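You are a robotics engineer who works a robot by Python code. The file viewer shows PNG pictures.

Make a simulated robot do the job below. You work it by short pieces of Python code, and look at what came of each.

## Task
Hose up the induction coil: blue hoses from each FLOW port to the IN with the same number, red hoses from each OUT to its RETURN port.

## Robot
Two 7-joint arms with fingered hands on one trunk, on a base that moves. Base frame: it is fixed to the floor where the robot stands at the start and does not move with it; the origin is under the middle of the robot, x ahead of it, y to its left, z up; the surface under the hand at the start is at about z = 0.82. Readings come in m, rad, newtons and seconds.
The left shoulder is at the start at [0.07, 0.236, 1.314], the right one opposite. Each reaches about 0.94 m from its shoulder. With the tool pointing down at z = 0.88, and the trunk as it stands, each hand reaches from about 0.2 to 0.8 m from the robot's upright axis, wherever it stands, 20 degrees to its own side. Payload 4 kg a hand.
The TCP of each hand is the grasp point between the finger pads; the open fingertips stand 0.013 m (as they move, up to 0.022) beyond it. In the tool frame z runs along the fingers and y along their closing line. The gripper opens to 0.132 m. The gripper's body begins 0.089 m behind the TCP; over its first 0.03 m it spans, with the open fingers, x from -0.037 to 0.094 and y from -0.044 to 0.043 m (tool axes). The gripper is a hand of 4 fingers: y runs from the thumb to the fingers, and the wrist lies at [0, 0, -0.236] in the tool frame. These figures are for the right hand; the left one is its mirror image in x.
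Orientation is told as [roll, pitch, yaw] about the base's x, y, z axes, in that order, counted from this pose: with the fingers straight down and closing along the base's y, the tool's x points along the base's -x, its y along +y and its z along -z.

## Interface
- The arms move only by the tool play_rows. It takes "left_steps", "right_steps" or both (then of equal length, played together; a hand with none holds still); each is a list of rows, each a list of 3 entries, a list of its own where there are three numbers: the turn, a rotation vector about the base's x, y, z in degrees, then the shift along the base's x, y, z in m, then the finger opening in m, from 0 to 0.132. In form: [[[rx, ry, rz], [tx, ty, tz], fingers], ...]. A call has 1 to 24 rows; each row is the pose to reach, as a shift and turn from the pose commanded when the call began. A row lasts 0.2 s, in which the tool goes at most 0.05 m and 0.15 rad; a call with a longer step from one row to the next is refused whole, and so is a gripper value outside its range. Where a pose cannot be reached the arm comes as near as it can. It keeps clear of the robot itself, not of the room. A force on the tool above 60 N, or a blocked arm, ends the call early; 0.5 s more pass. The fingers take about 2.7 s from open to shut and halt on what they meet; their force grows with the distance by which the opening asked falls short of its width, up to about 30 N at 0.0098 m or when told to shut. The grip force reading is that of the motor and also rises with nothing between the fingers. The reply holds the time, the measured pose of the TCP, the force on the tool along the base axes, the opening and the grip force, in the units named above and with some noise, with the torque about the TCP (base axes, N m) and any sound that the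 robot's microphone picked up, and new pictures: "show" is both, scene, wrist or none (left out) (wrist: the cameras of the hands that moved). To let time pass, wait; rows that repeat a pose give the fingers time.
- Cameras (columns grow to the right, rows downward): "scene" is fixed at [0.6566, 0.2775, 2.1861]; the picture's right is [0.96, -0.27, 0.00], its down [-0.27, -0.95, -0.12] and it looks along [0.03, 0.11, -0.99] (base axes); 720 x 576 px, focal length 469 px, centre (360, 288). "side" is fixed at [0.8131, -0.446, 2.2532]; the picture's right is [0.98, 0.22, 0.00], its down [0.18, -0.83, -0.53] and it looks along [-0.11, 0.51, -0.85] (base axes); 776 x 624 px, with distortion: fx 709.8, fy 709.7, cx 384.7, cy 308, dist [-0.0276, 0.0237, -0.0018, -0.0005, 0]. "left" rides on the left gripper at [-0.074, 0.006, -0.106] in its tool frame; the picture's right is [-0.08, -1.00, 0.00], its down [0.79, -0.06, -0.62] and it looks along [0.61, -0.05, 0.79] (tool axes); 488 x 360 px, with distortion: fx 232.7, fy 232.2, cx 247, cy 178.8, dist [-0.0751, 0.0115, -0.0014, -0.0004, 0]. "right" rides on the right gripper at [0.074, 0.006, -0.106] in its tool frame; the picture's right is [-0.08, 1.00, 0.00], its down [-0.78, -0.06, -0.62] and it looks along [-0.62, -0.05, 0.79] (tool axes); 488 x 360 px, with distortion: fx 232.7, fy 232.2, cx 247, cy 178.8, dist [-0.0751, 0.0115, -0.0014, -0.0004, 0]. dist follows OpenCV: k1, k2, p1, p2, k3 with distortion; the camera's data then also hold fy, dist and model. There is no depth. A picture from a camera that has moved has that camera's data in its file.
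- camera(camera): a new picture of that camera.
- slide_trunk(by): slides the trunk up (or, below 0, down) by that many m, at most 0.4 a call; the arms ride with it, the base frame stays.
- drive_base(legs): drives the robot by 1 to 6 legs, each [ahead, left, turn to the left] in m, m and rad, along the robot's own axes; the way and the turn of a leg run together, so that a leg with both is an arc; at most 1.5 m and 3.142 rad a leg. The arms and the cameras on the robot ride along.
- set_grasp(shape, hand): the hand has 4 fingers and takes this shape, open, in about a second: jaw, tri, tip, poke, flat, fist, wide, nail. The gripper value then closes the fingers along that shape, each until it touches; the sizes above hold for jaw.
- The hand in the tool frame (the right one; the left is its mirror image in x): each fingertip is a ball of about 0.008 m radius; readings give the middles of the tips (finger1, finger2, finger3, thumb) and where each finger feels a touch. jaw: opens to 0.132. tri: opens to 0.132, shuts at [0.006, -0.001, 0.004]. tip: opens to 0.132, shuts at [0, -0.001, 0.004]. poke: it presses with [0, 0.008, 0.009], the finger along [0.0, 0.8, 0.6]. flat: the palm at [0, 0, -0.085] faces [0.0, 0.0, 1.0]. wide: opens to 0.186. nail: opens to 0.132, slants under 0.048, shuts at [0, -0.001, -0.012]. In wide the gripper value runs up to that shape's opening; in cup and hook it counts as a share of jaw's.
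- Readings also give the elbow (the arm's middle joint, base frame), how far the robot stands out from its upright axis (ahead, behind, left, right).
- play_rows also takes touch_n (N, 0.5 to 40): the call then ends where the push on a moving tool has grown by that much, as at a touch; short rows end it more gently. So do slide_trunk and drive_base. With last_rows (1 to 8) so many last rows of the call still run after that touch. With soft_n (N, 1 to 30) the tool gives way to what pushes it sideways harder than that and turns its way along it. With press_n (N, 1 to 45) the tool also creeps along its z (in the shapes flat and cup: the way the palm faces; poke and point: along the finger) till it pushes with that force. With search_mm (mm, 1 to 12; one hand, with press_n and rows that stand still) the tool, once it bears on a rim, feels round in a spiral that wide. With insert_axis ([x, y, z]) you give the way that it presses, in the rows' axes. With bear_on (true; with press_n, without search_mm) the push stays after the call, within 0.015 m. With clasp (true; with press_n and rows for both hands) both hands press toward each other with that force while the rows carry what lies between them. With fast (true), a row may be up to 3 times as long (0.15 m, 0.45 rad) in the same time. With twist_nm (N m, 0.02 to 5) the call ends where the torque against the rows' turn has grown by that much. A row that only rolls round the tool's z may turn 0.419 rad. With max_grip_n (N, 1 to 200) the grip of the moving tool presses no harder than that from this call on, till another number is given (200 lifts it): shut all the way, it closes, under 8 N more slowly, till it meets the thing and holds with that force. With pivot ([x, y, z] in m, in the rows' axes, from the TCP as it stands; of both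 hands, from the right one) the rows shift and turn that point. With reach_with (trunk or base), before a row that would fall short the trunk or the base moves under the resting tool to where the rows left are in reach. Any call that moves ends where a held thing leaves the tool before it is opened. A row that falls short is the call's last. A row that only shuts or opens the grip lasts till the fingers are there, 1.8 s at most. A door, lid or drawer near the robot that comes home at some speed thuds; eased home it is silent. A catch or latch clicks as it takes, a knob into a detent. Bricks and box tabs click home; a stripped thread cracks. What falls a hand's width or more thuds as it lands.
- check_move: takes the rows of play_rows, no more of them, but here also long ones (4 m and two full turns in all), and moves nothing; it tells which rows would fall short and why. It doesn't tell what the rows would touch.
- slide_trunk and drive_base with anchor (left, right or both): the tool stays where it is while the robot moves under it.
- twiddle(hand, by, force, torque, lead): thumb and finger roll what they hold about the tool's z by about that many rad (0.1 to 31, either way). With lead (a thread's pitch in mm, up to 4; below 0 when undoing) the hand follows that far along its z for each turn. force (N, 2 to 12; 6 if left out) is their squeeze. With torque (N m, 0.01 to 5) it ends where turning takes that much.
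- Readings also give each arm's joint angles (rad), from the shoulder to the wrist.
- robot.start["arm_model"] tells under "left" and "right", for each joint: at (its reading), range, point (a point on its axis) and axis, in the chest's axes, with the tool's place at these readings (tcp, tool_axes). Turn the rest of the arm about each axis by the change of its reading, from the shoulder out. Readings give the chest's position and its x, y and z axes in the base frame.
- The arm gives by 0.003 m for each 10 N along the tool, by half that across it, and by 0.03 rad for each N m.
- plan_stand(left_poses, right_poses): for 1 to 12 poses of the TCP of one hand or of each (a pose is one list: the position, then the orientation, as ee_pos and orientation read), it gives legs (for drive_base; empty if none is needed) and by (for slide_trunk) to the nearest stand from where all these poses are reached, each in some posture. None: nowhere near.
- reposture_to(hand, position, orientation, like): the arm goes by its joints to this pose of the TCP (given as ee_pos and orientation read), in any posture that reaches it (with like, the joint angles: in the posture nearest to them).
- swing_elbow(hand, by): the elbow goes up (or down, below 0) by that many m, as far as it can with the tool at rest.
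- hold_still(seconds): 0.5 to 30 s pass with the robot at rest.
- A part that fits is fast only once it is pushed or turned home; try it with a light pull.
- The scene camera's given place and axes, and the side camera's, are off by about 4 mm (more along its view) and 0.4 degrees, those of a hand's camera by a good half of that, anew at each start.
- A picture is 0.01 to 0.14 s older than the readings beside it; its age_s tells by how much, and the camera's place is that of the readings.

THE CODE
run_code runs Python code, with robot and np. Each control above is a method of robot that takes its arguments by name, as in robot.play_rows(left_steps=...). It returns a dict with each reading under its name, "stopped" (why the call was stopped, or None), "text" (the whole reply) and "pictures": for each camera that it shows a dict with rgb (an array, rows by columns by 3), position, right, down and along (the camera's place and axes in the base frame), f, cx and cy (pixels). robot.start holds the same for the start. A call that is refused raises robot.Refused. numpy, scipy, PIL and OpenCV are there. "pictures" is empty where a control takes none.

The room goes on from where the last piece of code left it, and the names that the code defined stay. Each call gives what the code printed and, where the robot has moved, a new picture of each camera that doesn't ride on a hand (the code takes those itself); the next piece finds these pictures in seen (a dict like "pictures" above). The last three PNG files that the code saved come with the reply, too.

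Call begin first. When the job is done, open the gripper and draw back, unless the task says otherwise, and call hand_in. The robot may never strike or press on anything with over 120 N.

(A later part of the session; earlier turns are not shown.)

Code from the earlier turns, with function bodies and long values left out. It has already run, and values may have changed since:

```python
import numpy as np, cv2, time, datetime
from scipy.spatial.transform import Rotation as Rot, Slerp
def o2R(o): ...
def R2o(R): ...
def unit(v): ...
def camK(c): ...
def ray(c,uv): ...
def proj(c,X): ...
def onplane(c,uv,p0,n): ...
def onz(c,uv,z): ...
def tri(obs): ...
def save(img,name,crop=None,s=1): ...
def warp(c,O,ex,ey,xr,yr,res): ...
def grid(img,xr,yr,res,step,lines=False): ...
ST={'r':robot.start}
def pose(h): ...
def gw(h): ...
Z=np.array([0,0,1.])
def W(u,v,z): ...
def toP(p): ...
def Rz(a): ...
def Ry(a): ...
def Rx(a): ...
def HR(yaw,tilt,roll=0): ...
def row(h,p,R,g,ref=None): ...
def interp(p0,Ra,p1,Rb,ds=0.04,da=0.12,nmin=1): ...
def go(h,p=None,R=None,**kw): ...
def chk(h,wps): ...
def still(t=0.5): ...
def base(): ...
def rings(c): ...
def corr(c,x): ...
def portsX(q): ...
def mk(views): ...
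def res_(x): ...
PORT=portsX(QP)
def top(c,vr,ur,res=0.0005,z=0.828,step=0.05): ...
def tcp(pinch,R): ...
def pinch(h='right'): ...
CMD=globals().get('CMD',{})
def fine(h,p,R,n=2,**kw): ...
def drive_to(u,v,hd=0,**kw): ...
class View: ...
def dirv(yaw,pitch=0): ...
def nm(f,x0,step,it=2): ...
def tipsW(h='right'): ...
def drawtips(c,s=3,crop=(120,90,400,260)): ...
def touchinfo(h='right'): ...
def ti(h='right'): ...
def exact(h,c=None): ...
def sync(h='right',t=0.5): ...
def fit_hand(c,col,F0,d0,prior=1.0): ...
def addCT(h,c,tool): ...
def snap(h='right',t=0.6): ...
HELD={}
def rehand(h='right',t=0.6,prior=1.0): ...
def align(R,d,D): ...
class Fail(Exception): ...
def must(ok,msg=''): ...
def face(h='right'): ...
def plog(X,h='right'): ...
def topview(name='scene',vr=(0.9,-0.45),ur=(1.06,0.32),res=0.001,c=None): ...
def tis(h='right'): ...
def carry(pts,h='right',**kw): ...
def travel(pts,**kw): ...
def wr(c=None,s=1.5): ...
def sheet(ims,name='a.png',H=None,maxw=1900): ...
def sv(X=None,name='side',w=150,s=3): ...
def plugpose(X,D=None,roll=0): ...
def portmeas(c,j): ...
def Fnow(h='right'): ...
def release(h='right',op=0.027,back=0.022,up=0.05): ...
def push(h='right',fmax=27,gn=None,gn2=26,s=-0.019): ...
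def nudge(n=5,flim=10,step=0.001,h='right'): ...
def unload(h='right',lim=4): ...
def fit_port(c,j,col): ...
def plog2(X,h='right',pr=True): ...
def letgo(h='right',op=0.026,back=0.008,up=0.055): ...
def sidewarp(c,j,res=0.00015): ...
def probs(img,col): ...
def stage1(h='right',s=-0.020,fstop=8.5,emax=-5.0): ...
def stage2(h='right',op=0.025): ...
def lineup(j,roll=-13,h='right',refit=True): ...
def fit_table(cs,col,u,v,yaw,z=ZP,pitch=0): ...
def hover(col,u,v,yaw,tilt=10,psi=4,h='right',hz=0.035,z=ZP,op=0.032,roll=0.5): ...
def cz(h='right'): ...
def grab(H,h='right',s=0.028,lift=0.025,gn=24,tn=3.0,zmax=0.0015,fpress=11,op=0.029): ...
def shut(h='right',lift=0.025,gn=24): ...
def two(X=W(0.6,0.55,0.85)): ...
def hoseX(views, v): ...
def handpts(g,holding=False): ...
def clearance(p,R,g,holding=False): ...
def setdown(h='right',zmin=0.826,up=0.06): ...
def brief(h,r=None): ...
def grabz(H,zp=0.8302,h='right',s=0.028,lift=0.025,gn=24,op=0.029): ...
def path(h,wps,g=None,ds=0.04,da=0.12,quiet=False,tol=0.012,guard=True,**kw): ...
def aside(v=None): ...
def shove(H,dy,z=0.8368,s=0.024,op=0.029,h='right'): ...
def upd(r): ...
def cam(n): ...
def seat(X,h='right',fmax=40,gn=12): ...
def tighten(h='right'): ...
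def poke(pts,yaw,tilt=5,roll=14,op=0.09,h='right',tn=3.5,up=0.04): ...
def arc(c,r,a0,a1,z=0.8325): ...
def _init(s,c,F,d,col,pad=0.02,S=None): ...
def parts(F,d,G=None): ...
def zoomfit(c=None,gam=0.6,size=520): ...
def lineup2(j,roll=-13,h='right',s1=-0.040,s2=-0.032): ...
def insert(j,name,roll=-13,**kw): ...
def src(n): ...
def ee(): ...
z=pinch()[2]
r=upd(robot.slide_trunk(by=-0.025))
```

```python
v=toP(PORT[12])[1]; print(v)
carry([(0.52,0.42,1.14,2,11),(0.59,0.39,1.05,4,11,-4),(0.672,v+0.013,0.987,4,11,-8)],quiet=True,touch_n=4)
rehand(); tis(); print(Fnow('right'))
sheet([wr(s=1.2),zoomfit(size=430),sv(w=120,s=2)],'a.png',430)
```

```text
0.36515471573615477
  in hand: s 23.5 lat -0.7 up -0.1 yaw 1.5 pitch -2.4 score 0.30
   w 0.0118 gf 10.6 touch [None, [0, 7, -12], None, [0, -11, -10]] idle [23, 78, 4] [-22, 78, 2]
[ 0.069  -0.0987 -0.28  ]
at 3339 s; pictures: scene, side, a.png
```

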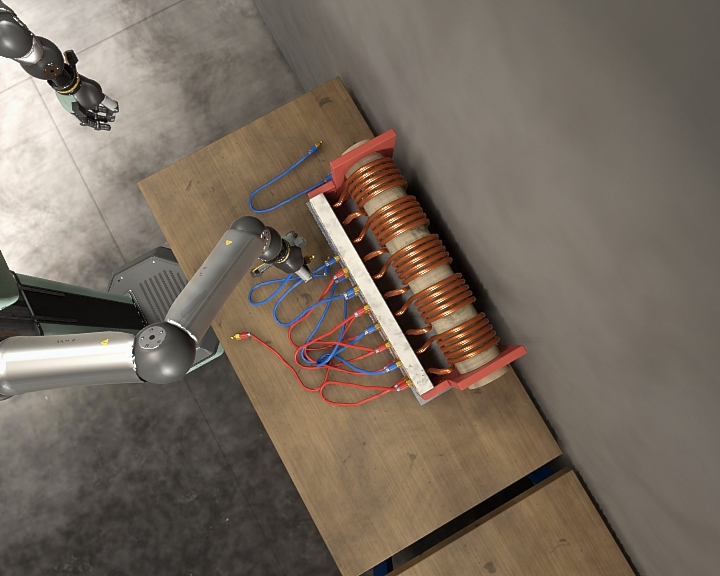

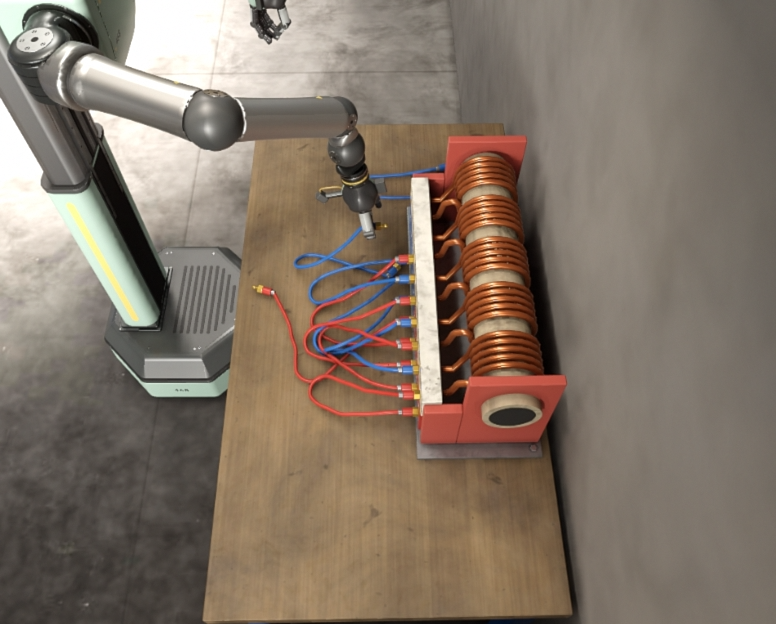

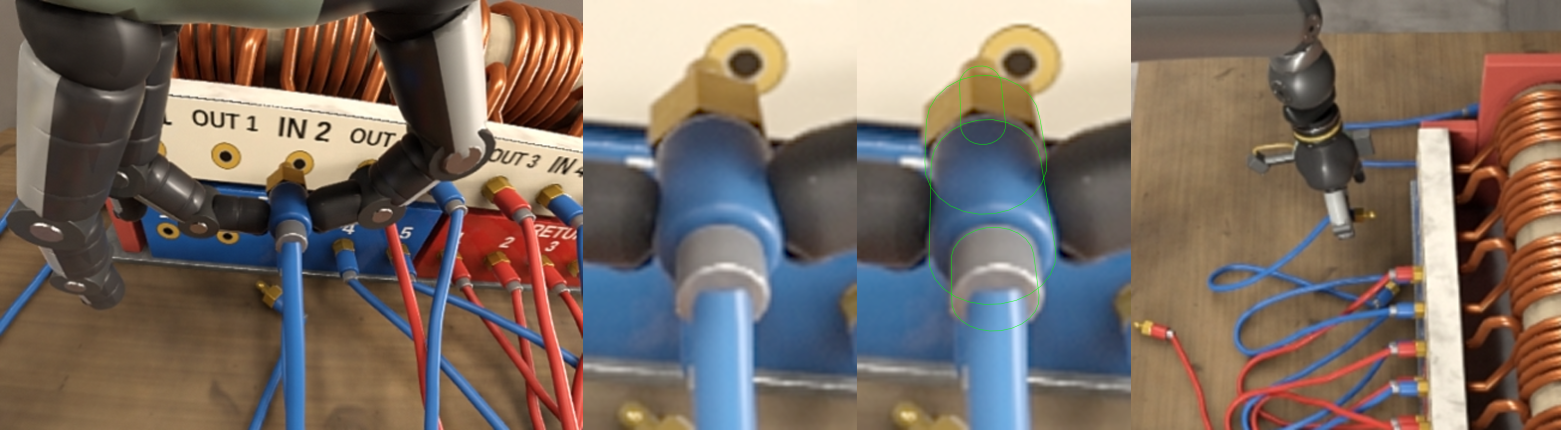

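```python
carry([(0.62,0.42,1.0,4,11,-4),(0.56,0.52,1.02,10,11,0),(0.50,0.62,1.06,20,11,0)],quiet=True,touch_n=4)
still(0.5); print(Fnow('right'))
drive_to(0.04,0.84,anchor='right'); sync()
carry([(0.48,0.70,1.14,20,12,0)],quiet=True,touch_n=4)
still(0.5); tis(); brief('right')
sheet([wr(s=1.3),sv(W(0.55,0.5,0.95),'side',130,2),sv(W(0.55,0.5,0.85),'scene',110,2)],'a.png',520)
```

```text
[ 0.2548 -0.2252 -0.13  ]
base [0.0372 0.8401] -0.9 None
   w 0.0122 gf 10.3 touch [None, [-1, 7, -12], None, [0, -11, -11]] idle [23, 78, 4] [-22, 78, 2]
r t=3367 pinch [0.4783 0.7011 1.1382] F [ 0.2 -0.2 -0.5] w 0.0122 gf 10.3 q [ 2.   0.7 -1.9  2.3 -1.2 -0.   1.2]
at 3369 s; pictures: scene, side, a.png
```

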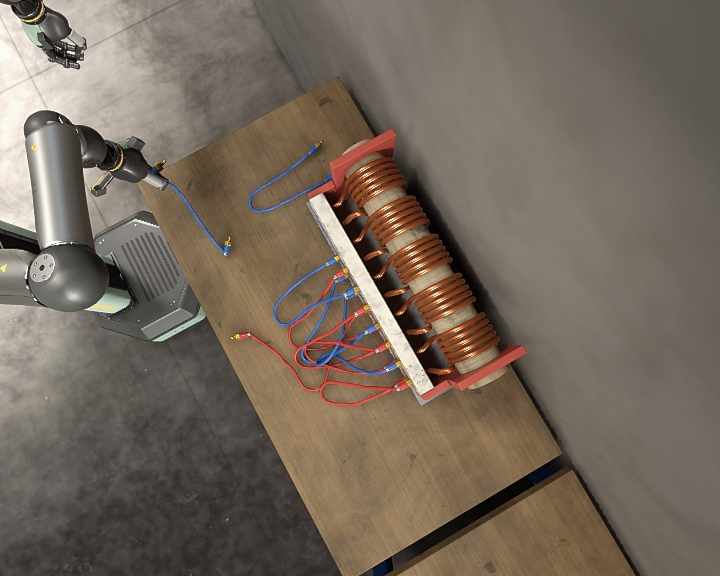

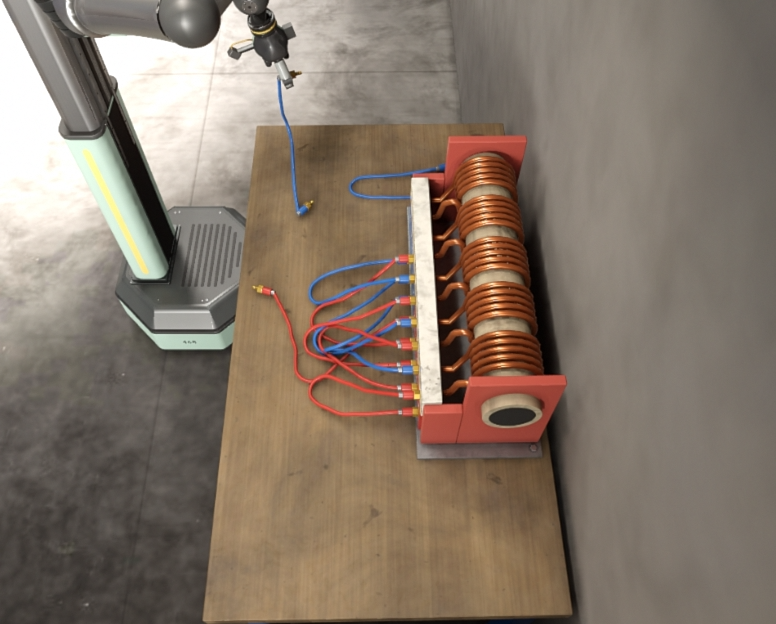

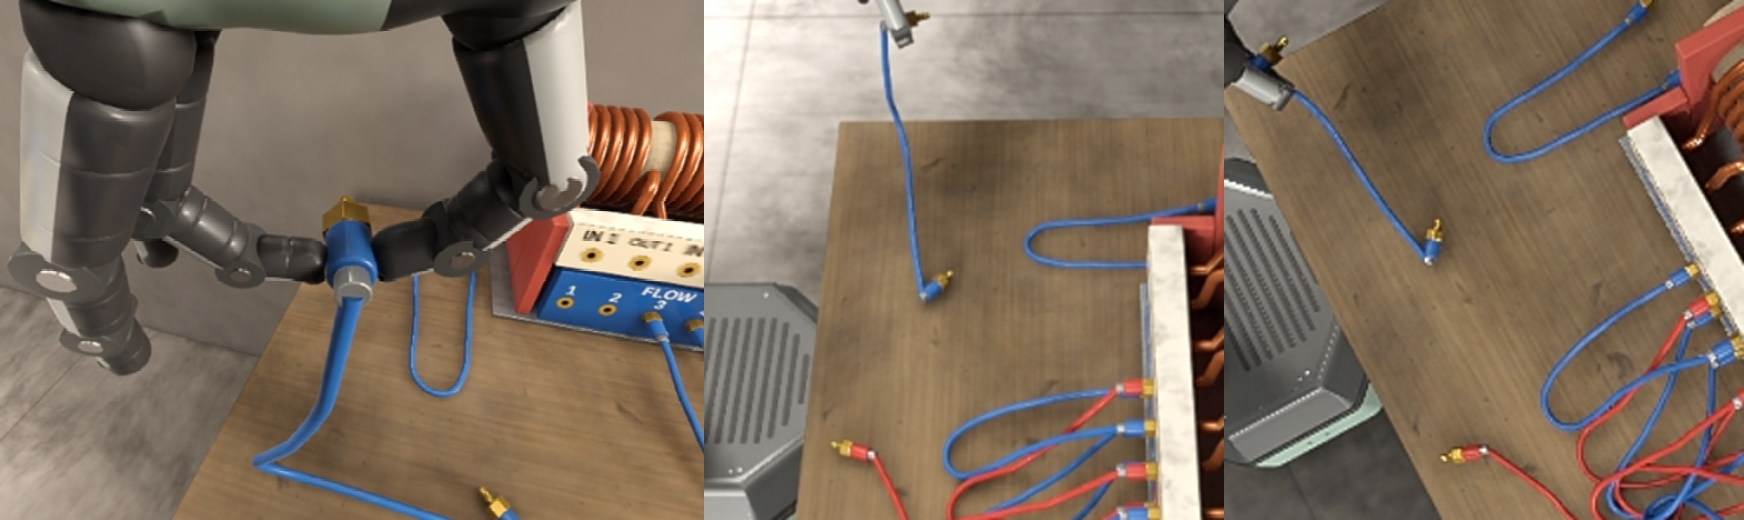

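```python
carry([(0.50,0.69,1.26,10,15),(0.51,0.70,1.35,0,18)],quiet=True,touch_n=4,ds=0.012); still(1.5)
a=sv(W(0.55,0.6,1.0),'side',130,2)
carry([(0.50,0.65,1.325,0,17),(0.48,0.58,1.28,0,15),(0.48,0.49,1.18,0,12)],quiet=True,touch_n=4,ds=0.012)
drive_to(0.04,0.66,anchor='right'); sync()
b=sv(W(0.55,0.5,0.95),'side',130,2)
carry([(0.50,0.42,1.09,2,11),(0.54,0.385,1.02,4,11,-3)],quiet=True,touch_n=4,ds=0.012)
still(0.5); tis(); brief('right')
sheet([a,b,sv(W(0.55,0.5,0.95),'side',130,2),wr(s=1.3)],'a.png',450)
```

```text
base [0.0431 0.6649] -0.6 None
   w 0.0118 gf 10.8 touch [None, [0, 7, -12], None, [-1, -11, -13]] idle [23, 77, 4] [-23, 77, 4]
r t=3410 pinch [0.5402 0.3847 1.0202] F [-0.5 -0.4 -0.3] w 0.0118 gf 10.8 q [ 1.8  0.8 -2.2  2.  -1.  -0.2  1. ]
at 3411 s; pictures: scene, side, a.png
```

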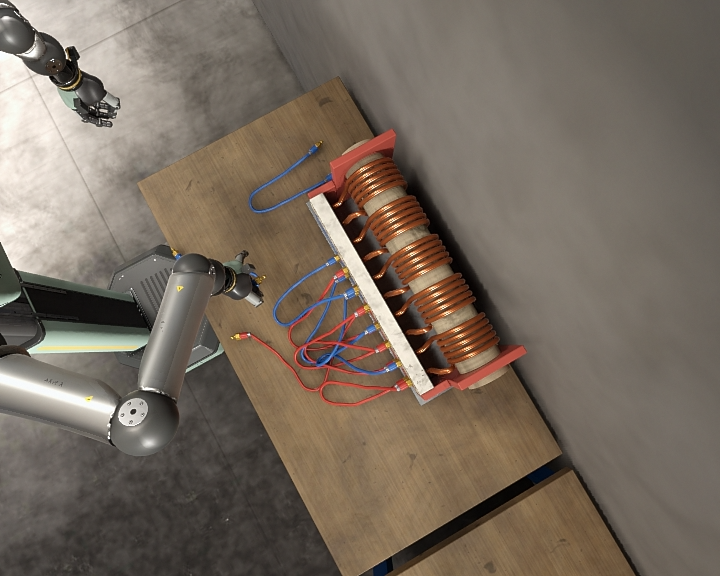

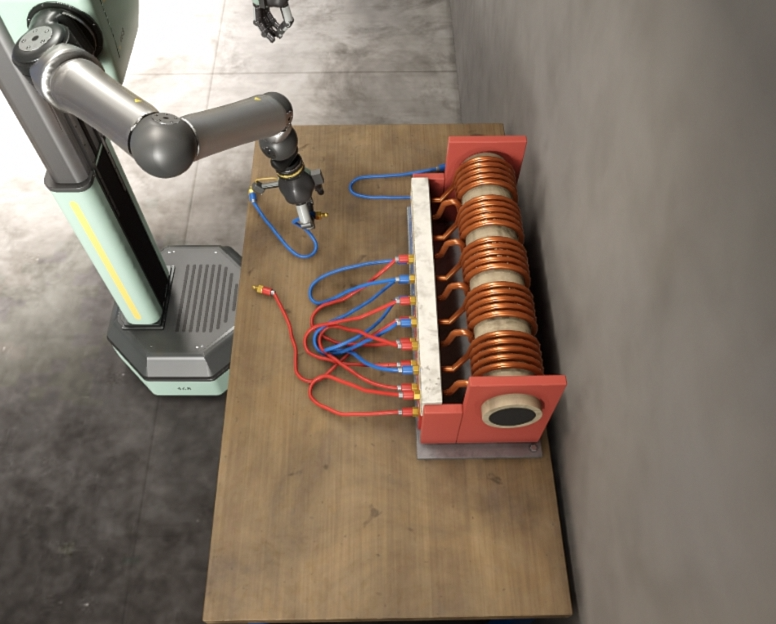

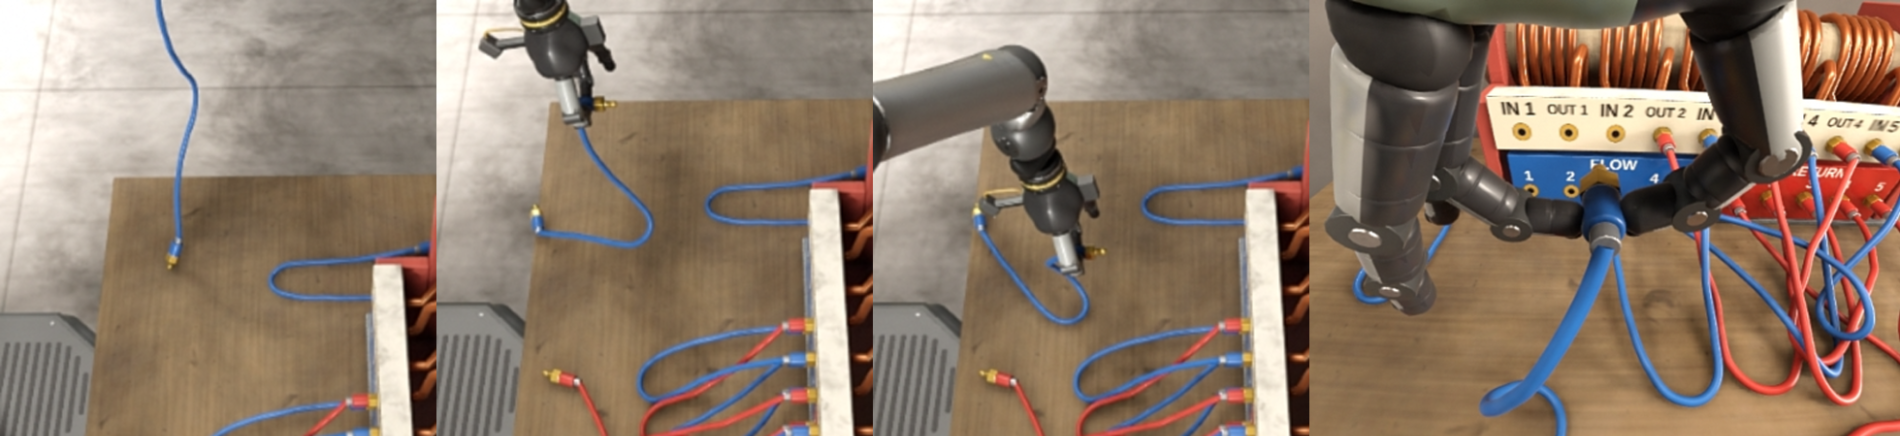

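```python
carry([(0.60,0.38,1.0,4,11,-5),(0.672,v+0.013,0.987,4,11,-8)],quiet=True,touch_n=4,ds=0.012)
rehand(); tis(); print(Fnow('right'))
sheet([wr(s=1.2),zoomfit(size=430),sv(w=130,s=2)],'a.png',430)
```

```text
in hand: s 23.4 lat -0.6 up 0.3 yaw 1.4 pitch -3.4 score 0.29
   w 0.0119 gf 10.8 touch [None, [0, 7, -12], None, [1, -11, -11]] idle [23, 77, 4] [-23, 77, 4]
[ 0.0065  0.0704 -0.23  ]
at 3423 s; pictures: scene, side, a.png
```

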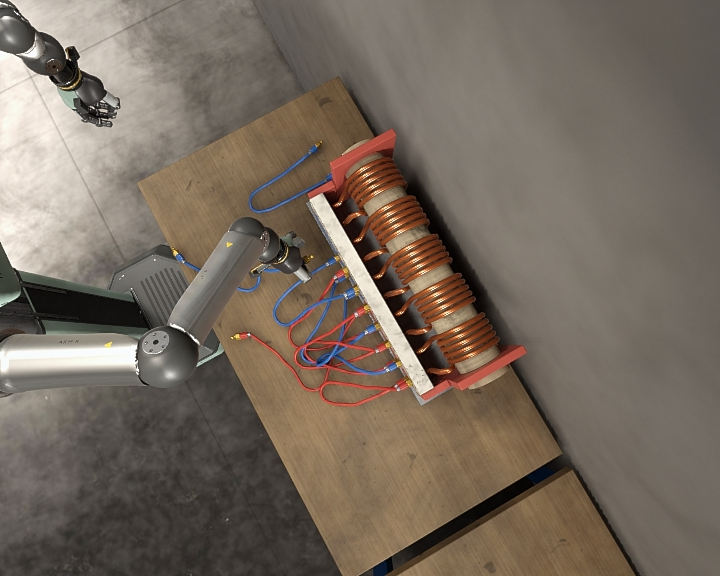

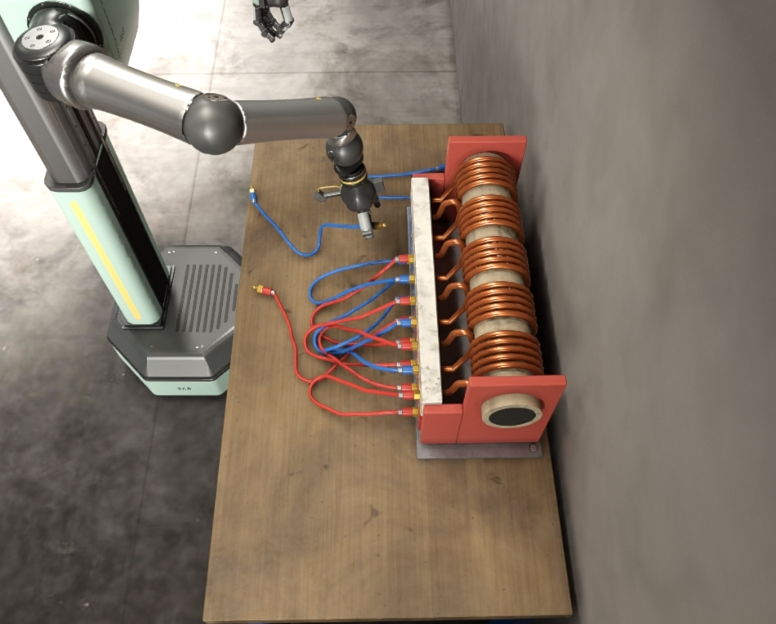

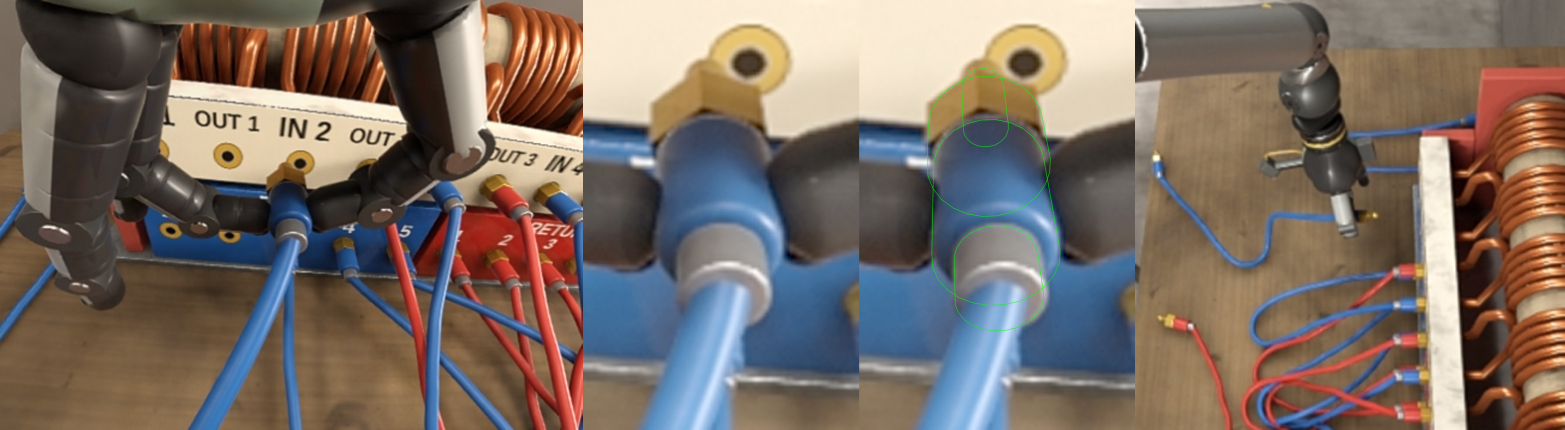

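```python
def repitch(deg):
    R=pose('right')[1]; d=R@HELD['d']; ax=R.T@unit(np.cross(d,Z)); Q=Rot.from_rotvec(ax*np.radians(deg)).as_matrix()
    piv=HELD['F']-HELD['d']*0.03
    HELD['d']=Q@HELD['d']; HELD['F']=piv+Q@(HELD['F']-piv); print('pitch now %.1f'%np.degrees(np.arcsin((R@HELD['d'])[2])))
repitch(2.0); zf=zoomfit(size=430)
insert(12,'B2a',roll=-14)
aside()
sheet([zf,HELD['w1'],HELD['w2']],'a.png',430)
sheet([topview(vr=(0.9,-0.1),ur=(1.0,0.30),res=0.0008)],'b.png')
```

```text
pitch now -1.4
no port seen
   w 0.0119 gf 10.7 touch [None, [0, 8, -12], None, [0, -11, -12]] idle [23, 77, 4] [-23, 77, 4]
-20.3:0 -17.7:0 -16.1:1 -15.9:1 -14.0:3 -12.8:4 -12.6:6 -10.5:5 -9.5:6 -8.5:8 -9.1:11
  e [-8.7 -0.  -1. ] F [-10.9   0.8   0.1] T [ 0.03 -0.07  0.17] w 0.0116 -xxx 
   w 0.0116 gf 24.4 touch [None, [0, 7, -12], [-29, 77, 5], [0, -11, -12]] idle [23, 78, 3] [-23, 77, 4]
  in hand: s 23.8 lat -0.5 up 0.7 yaw -0.1 pitch 2.0 score 0.46
  fitted face [-8.3  0.2 -0.1]
  pin [-53.8  -0.1  -2.8] F [-1.1 -0.3 -0. ] w 0.0041 gf 3 [[-4, 4, -10], None, [-2, -7, -10]] 
-53.4:5 -52.7:11 -52.8:11 -52.6:12 -52.8:15 -51.9:17 -51.5:19 -51.1:22 -48.2:22 -44.1:15 -43.0:14['snap'] -42.2:18 -41.6:19 -41.3:24
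SNAPPED
DONE [2, 3, 4, 5, 6, 7, 8, 9, 12, 13, 14, 15, 16, 17, 18, 19]
at 3488 s; pictures: scene, side, a.png, b.png
```

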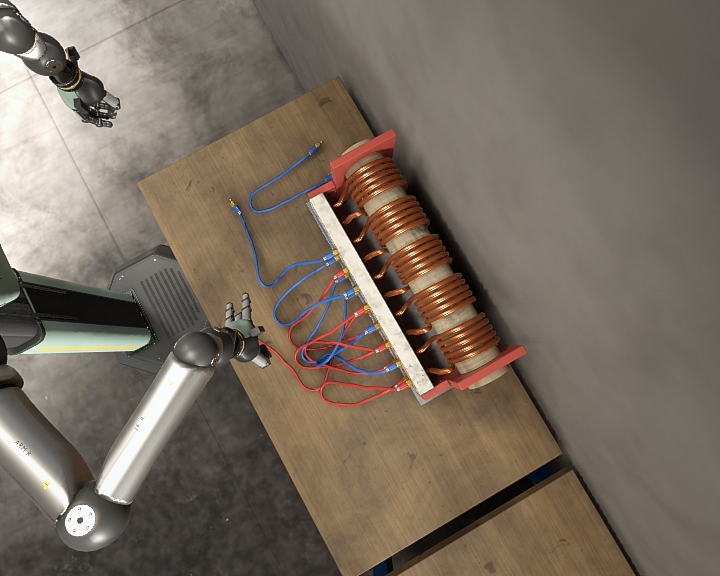

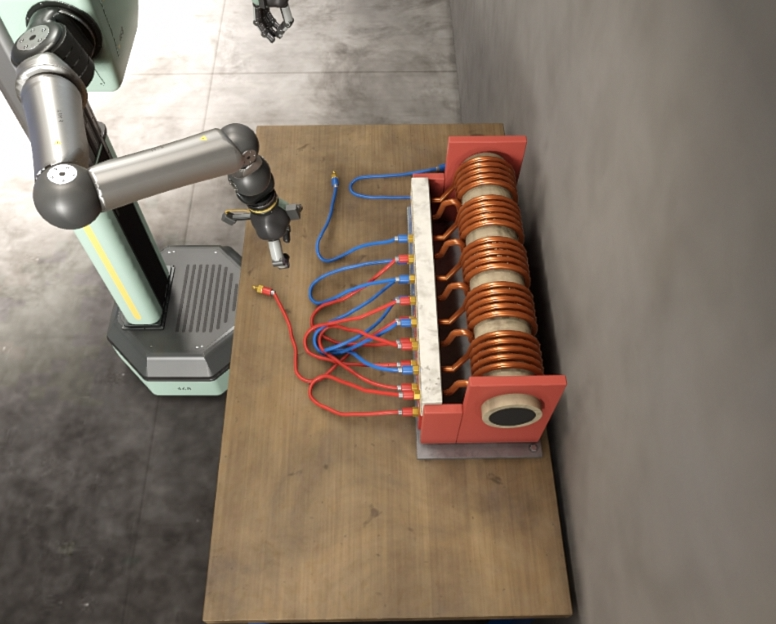

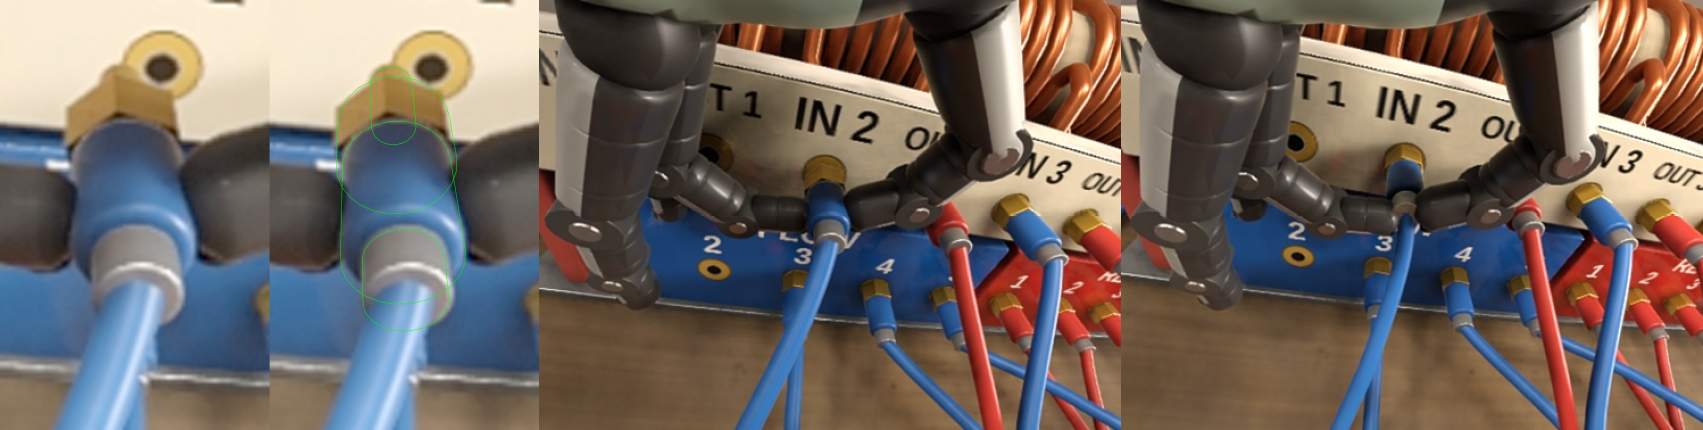

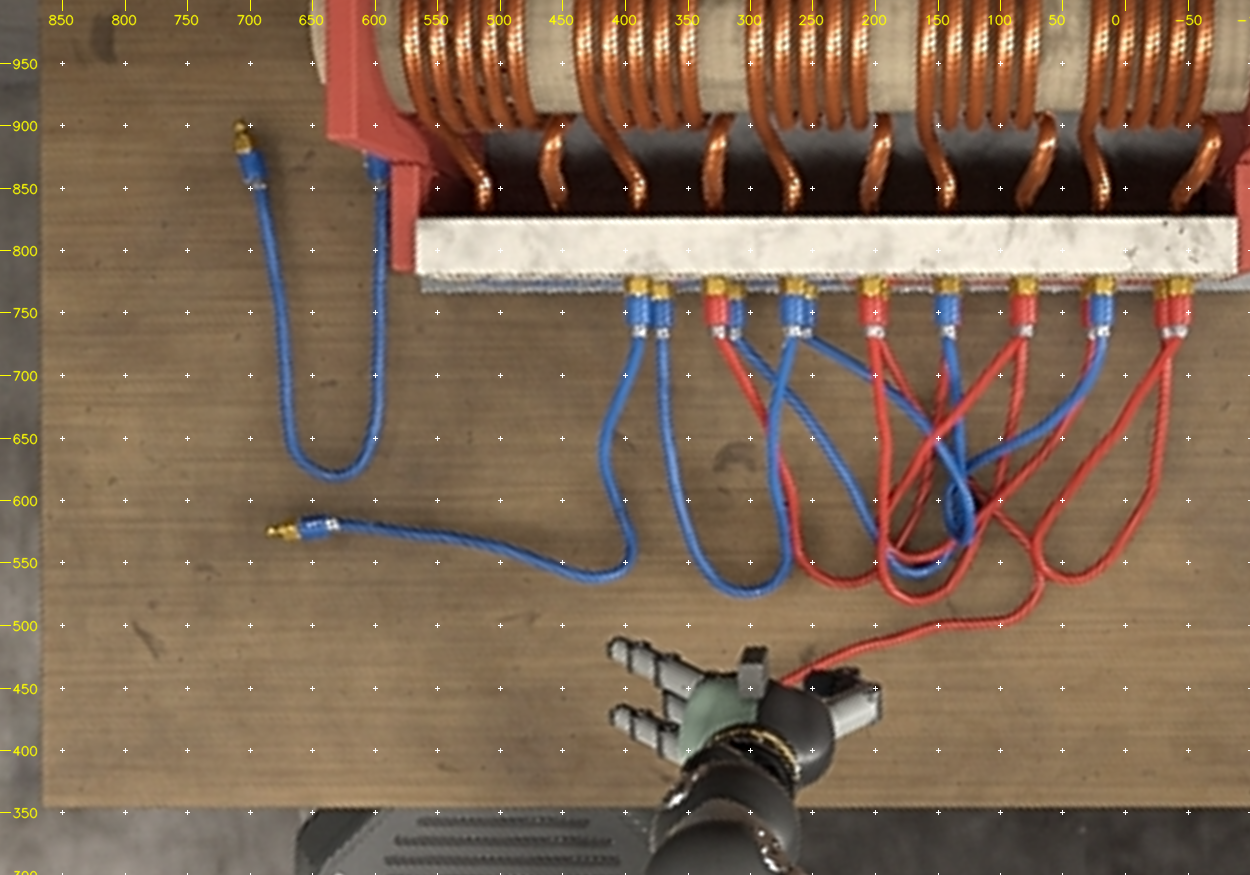

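```python
drive_to(0.04,0.84); sync()
travel([(0.54,0.56,1.04,45,10),(0.575,0.65,0.95,100,10)],g=0.032)
H=hover('b',0.578,0.652,98)
sheet([wr(H['c'],1.3),H['im'],top(H['c'],(0.75,0.55),(0.70,0.48))],'a.png',470)
```

```text
base [0.0383 0.8388] -0.6 None
plug [0.5796 0.6461 0.8316] yaw 95.8 pitch -0.3 score 1.29
at 3501 s; pictures: scene, side, a.png
```

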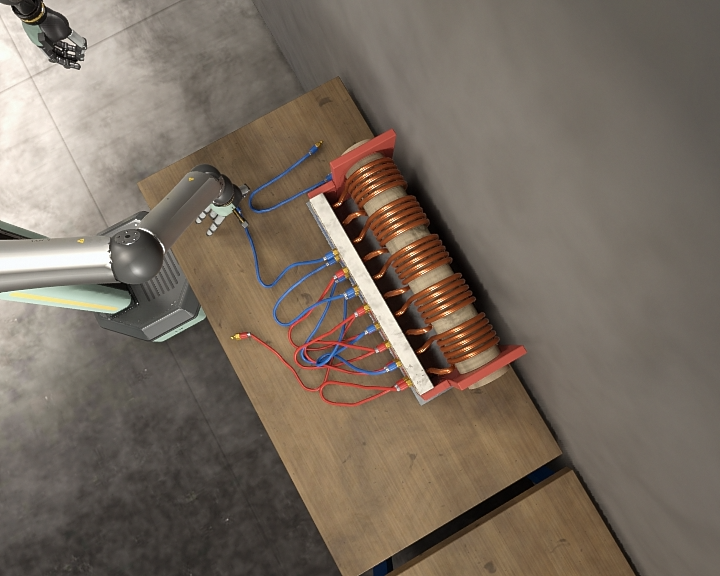

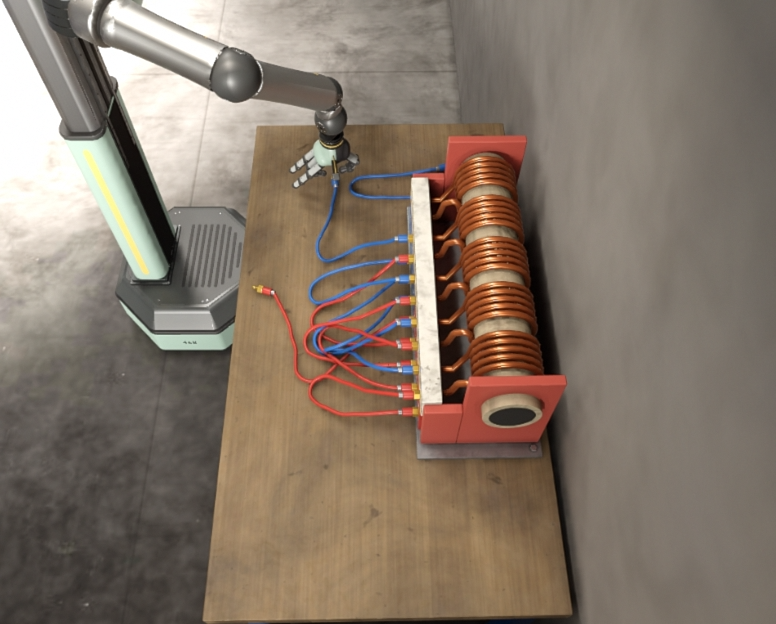

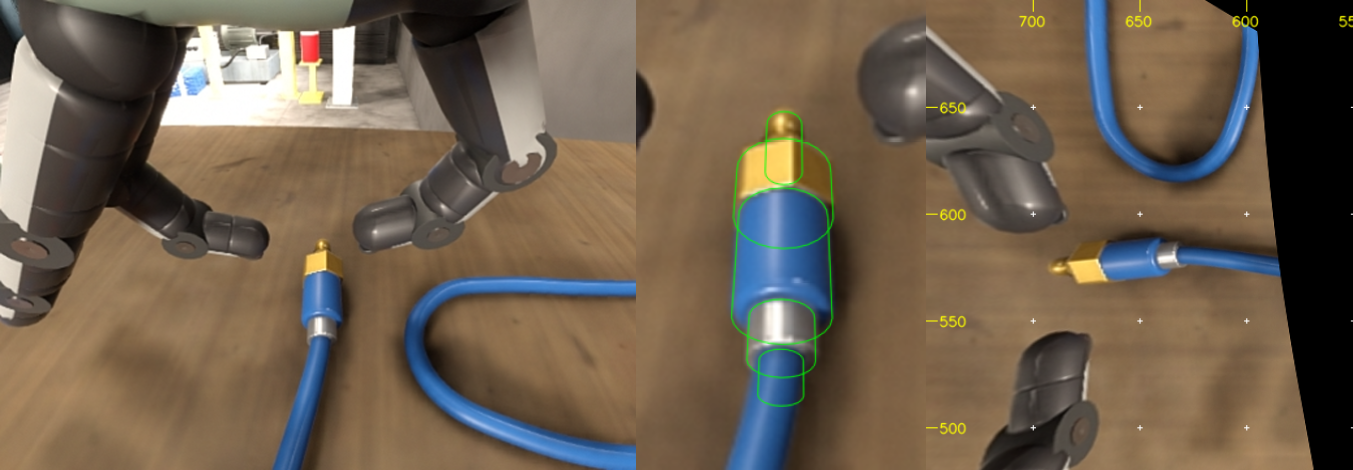

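```python
q=shove(H,0.026); print(q)
H=hover('b',0.571,0.644,108)
sheet([wr(H['c'],1.3),H['im'],top(H['c'],(0.75,0.55),(0.70,0.48))],'a.png',470)
```

```text
[0.5598 0.6427 0.8316]
plug [0.5629 0.6346 0.8321] yaw 112.2 pitch -1.4 score 0.93
at 3515 s; pictures: scene, side, a.png
```

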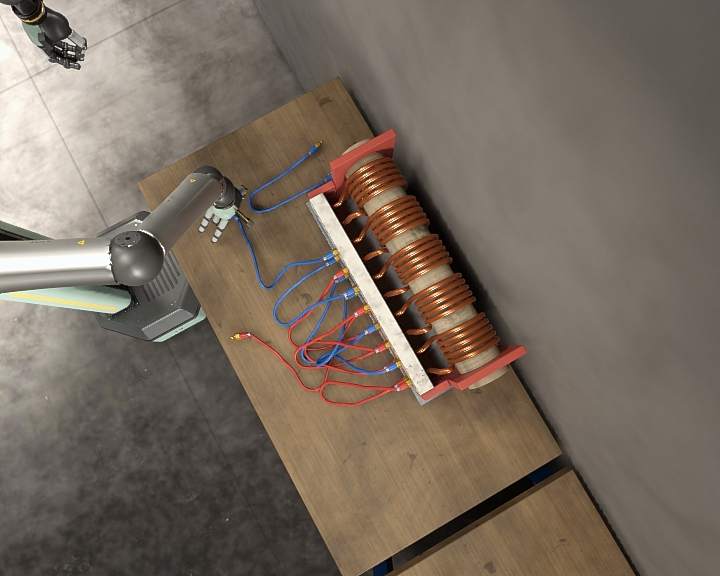

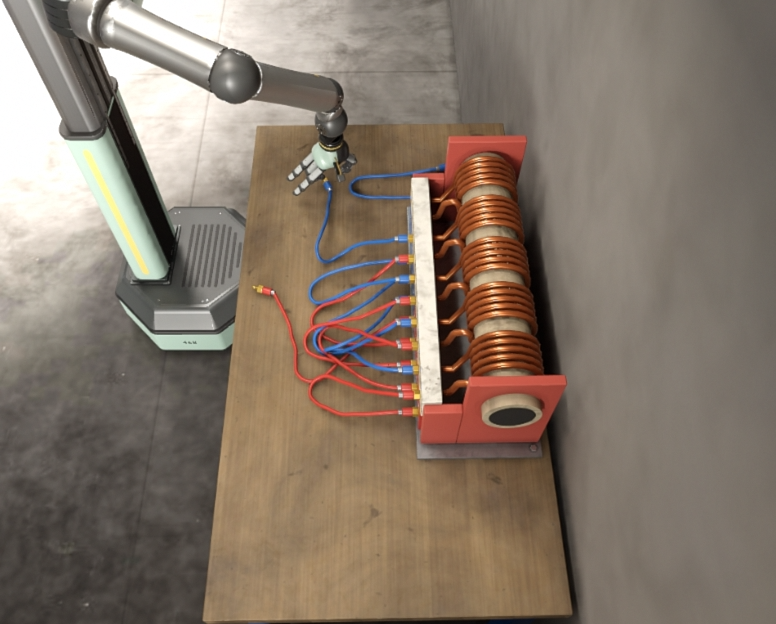

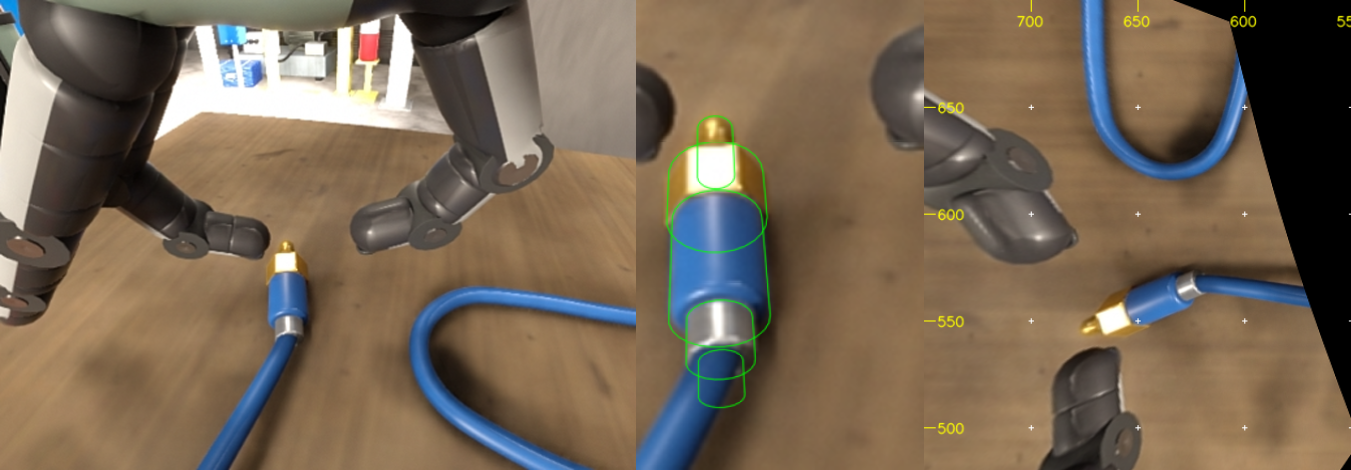

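```python
H=hover('b',0.563,0.635,112)
grab(H,gn=24,s=0.027)
sheet([wr(s=1.2),zoomfit(size=430,gam=1.0)],'a.png',430)
```

```text
plug [0.5619 0.6345 0.8318] yaw 112.2 pitch -0.7 score 0.86
plug [0.5618 0.6339 0.8321] yaw 112.4 pitch -1.3 score 0.96
830.6:1.2x--- 830.2:1.5-x-x 830.3:4.7xx-x
   w 0.0169 gf 7.0 touch [[24, 100, -5], [0, 8, -13], None, [1, -13, -10]] idle [23, 101, -12] [-23, 95, -6]
   w 0.0133 gf 11.1 touch [None, [0, 8, -13], None, [0, -11, -10]] idle [24, 78, 3] [-23, 78, 4]
  in hand: s 28.6 lat -0.9 up -0.7 yaw 115.1 pitch -5.6 score 0.55
at 3539 s; pictures: scene, side, a.png
```

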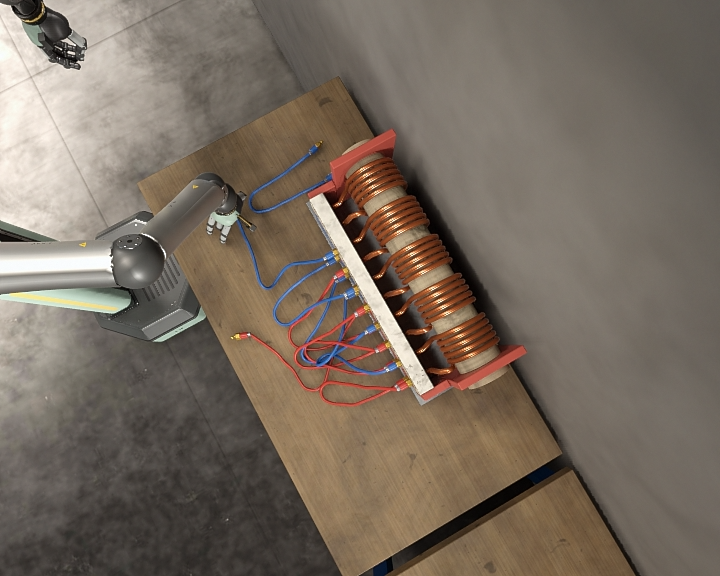

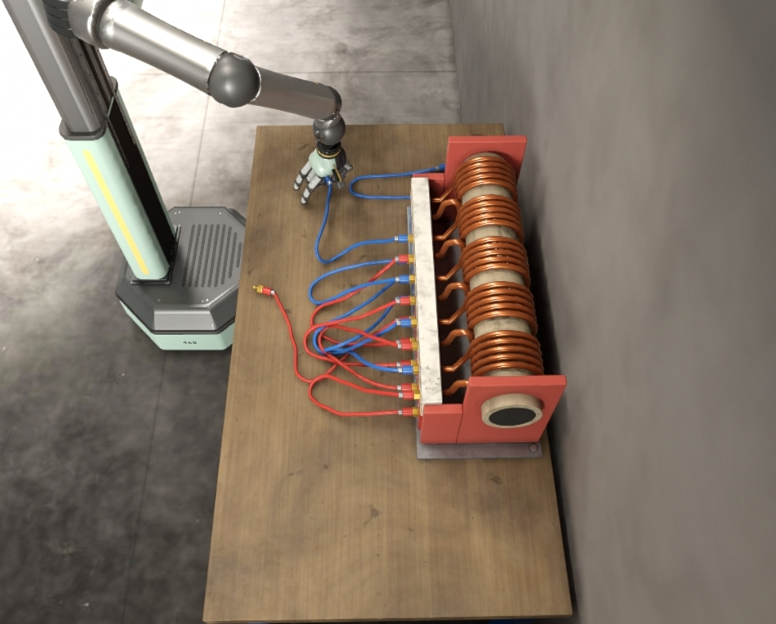

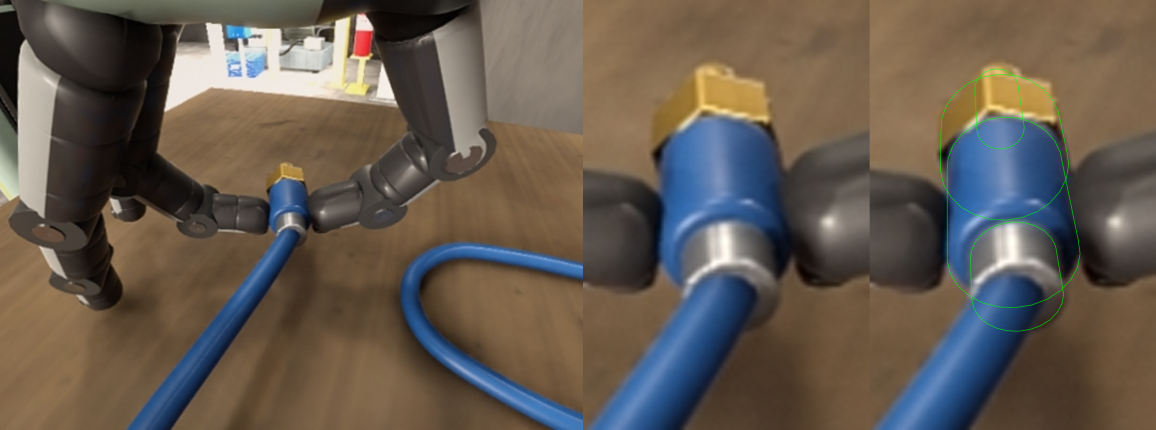

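```python
v=toP(PORT[1])[1]; print(v)
carry([(0.555,0.62,0.90,100,10,0),(0.575,0.56,0.91,55,10,0),(0.61,0.48,0.91,15,10,0)],quiet=True,touch_n=5)
drive_to(0.04,0.68,anchor='right'); sync()
carry([(0.60,v+0.03,0.90,4,11,-4)],quiet=True)
rehand(); tis(); print(Fnow('right')); z0=zoomfit(size=430,gam=0.8)
carry([(0.682,v+0.013,0.893,4,11,-8)],quiet=True)
sheet([wr(s=1.2),z0,sv(w=100,s=2)],'a.png',430)
```

```text
0.4212213870602493
base [0.0397 0.6815] -0.7 None
  in hand: s 27.2 lat -1.0 up -0.5 yaw 2.9 pitch -7.4 score 0.54
   w 0.0124 gf 10.4 touch [None, [0, 7, -13], None, [0, -11, -11]] idle [24, 78, 3] [-23, 78, 4]
[ 0.2089 -0.2451 -0.83  ]
at 3560 s; pictures: scene, side, a.png
```

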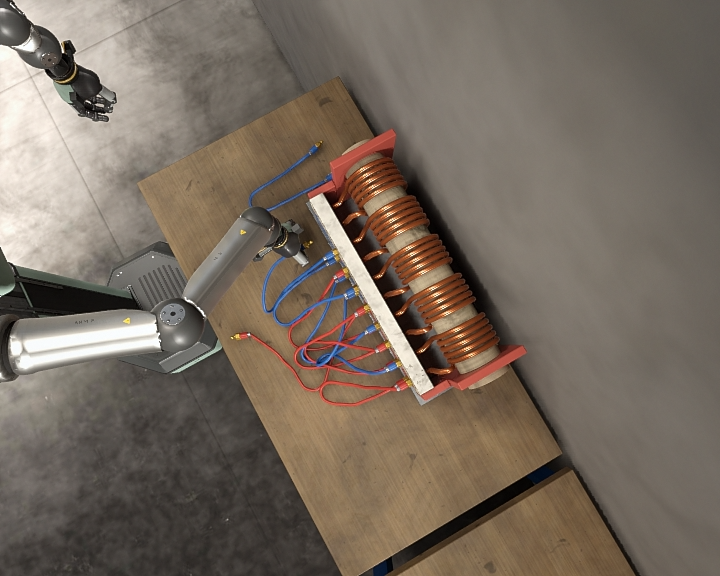

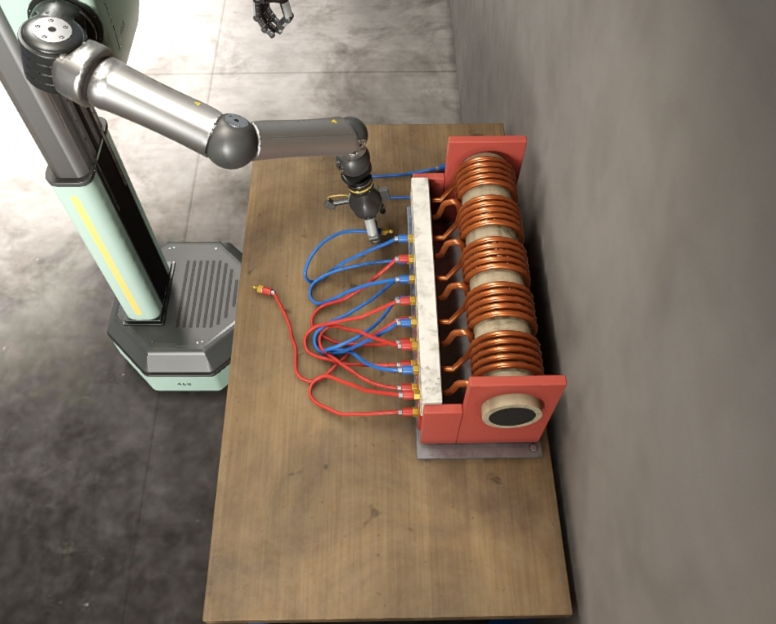

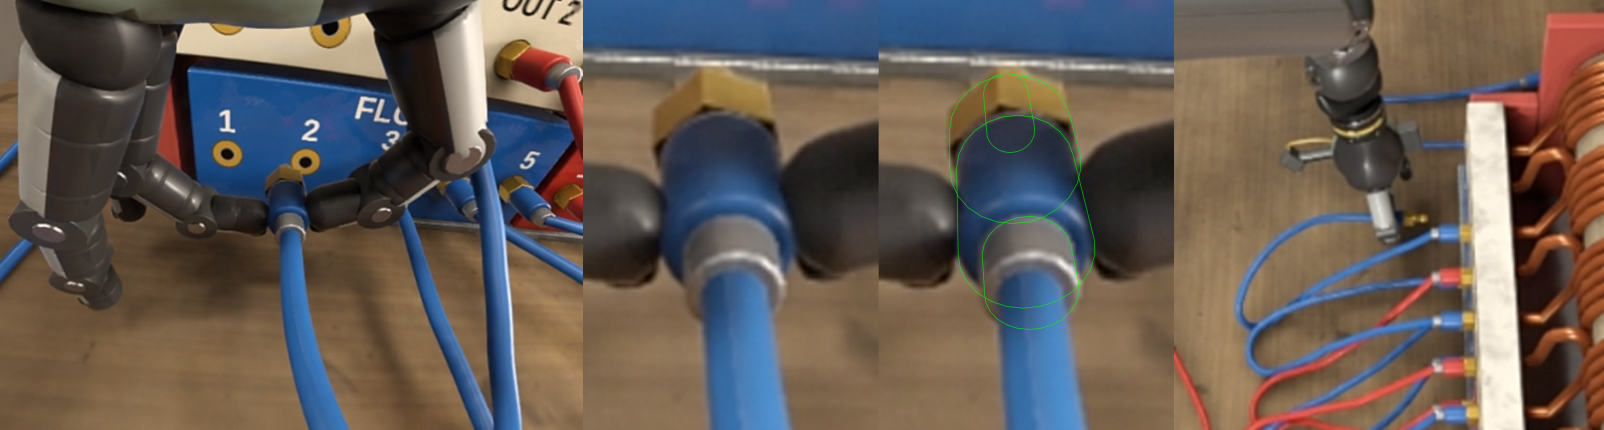

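```python
repitch(1.5)
insert(1,'B2b',roll=-12)
aside()
sheet([HELD['z0'],HELD['w1'],HELD['w2']],'a.png',430)
sheet([topview(vr=(0.9,-0.1),ur=(1.0,0.30),res=0.0008)],'b.png')
```

```text
pitch now -6.3
  port offset mm [ 1.  -2.2 -1.2] from [0]
  port offset mm [ 1.  -1.8 -1.5] from [0]
   w 0.0126 gf 10.8 touch [None, [0, 8, -12], None, [0, -11, -12]] idle [24, 78, 3] [-23, 78, 4]
-17.7:1 -17.8:0 -15.5:1 -13.9:3 -13.4:4 -12.2:6 -9.3:5 -9.9:3 -7.9:5 -7.8:10
  e [-7.4 -0.8  0.5] F [-9.5 -0.3 -1.3] T [ 0.02 -0.06  0.03] w 0.0123 -x-x 
   w 0.0123 gf 24.0 touch [None, [-1, 7, -12], None, [-1, -11, -11]] idle [24, 78, 3] [-23, 78, 4]
  in hand: s 27.2 lat -0.5 up 0.5 yaw 1.3 pitch 0.0 score 0.10
  fitted face [-7.4  0.3  1.4]
  pin [-50.2  -0.1  -1.7] F [ 0.4  0.  -0.2] w 0.0062 gf 6 [[0, 3, -12], None, [-1, -7, -13]] 
-50.0:2 -49.6:5 -49.3:6 -48.6:10 -48.2:11 -47.3:14 -46.9:14 -46.1:14 -45.8:18 -41.4:16['snap'] -41.2:16 -40.6:21
SNAPPED
Traceback (most recent call last):
  File "code222", line 2, in <module>
    insert(1,'B2b',roll=-12)
    ~~~~~~^^^^^^^^^^^^^^^^^^
  File "code49", line 5, in letgo
    must(go(h,p-NRM*(back+0.012)+Z*up,ds=0.006,touch_n=6,quiet=True),'up')
    ~~~~^^^^^^^^^^^^^^^^^^^^^^^^^^^^^^^^^^^^^^^^^^^^^^^^^^^^^^^^^^^^^^^^^^
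  File "code22", line 4, in must
    if not ok: raise Fail(msg)
               ^^^^^^^^^^^^^^^
Fail: up
at 3619 s; pictures: scene, side
```

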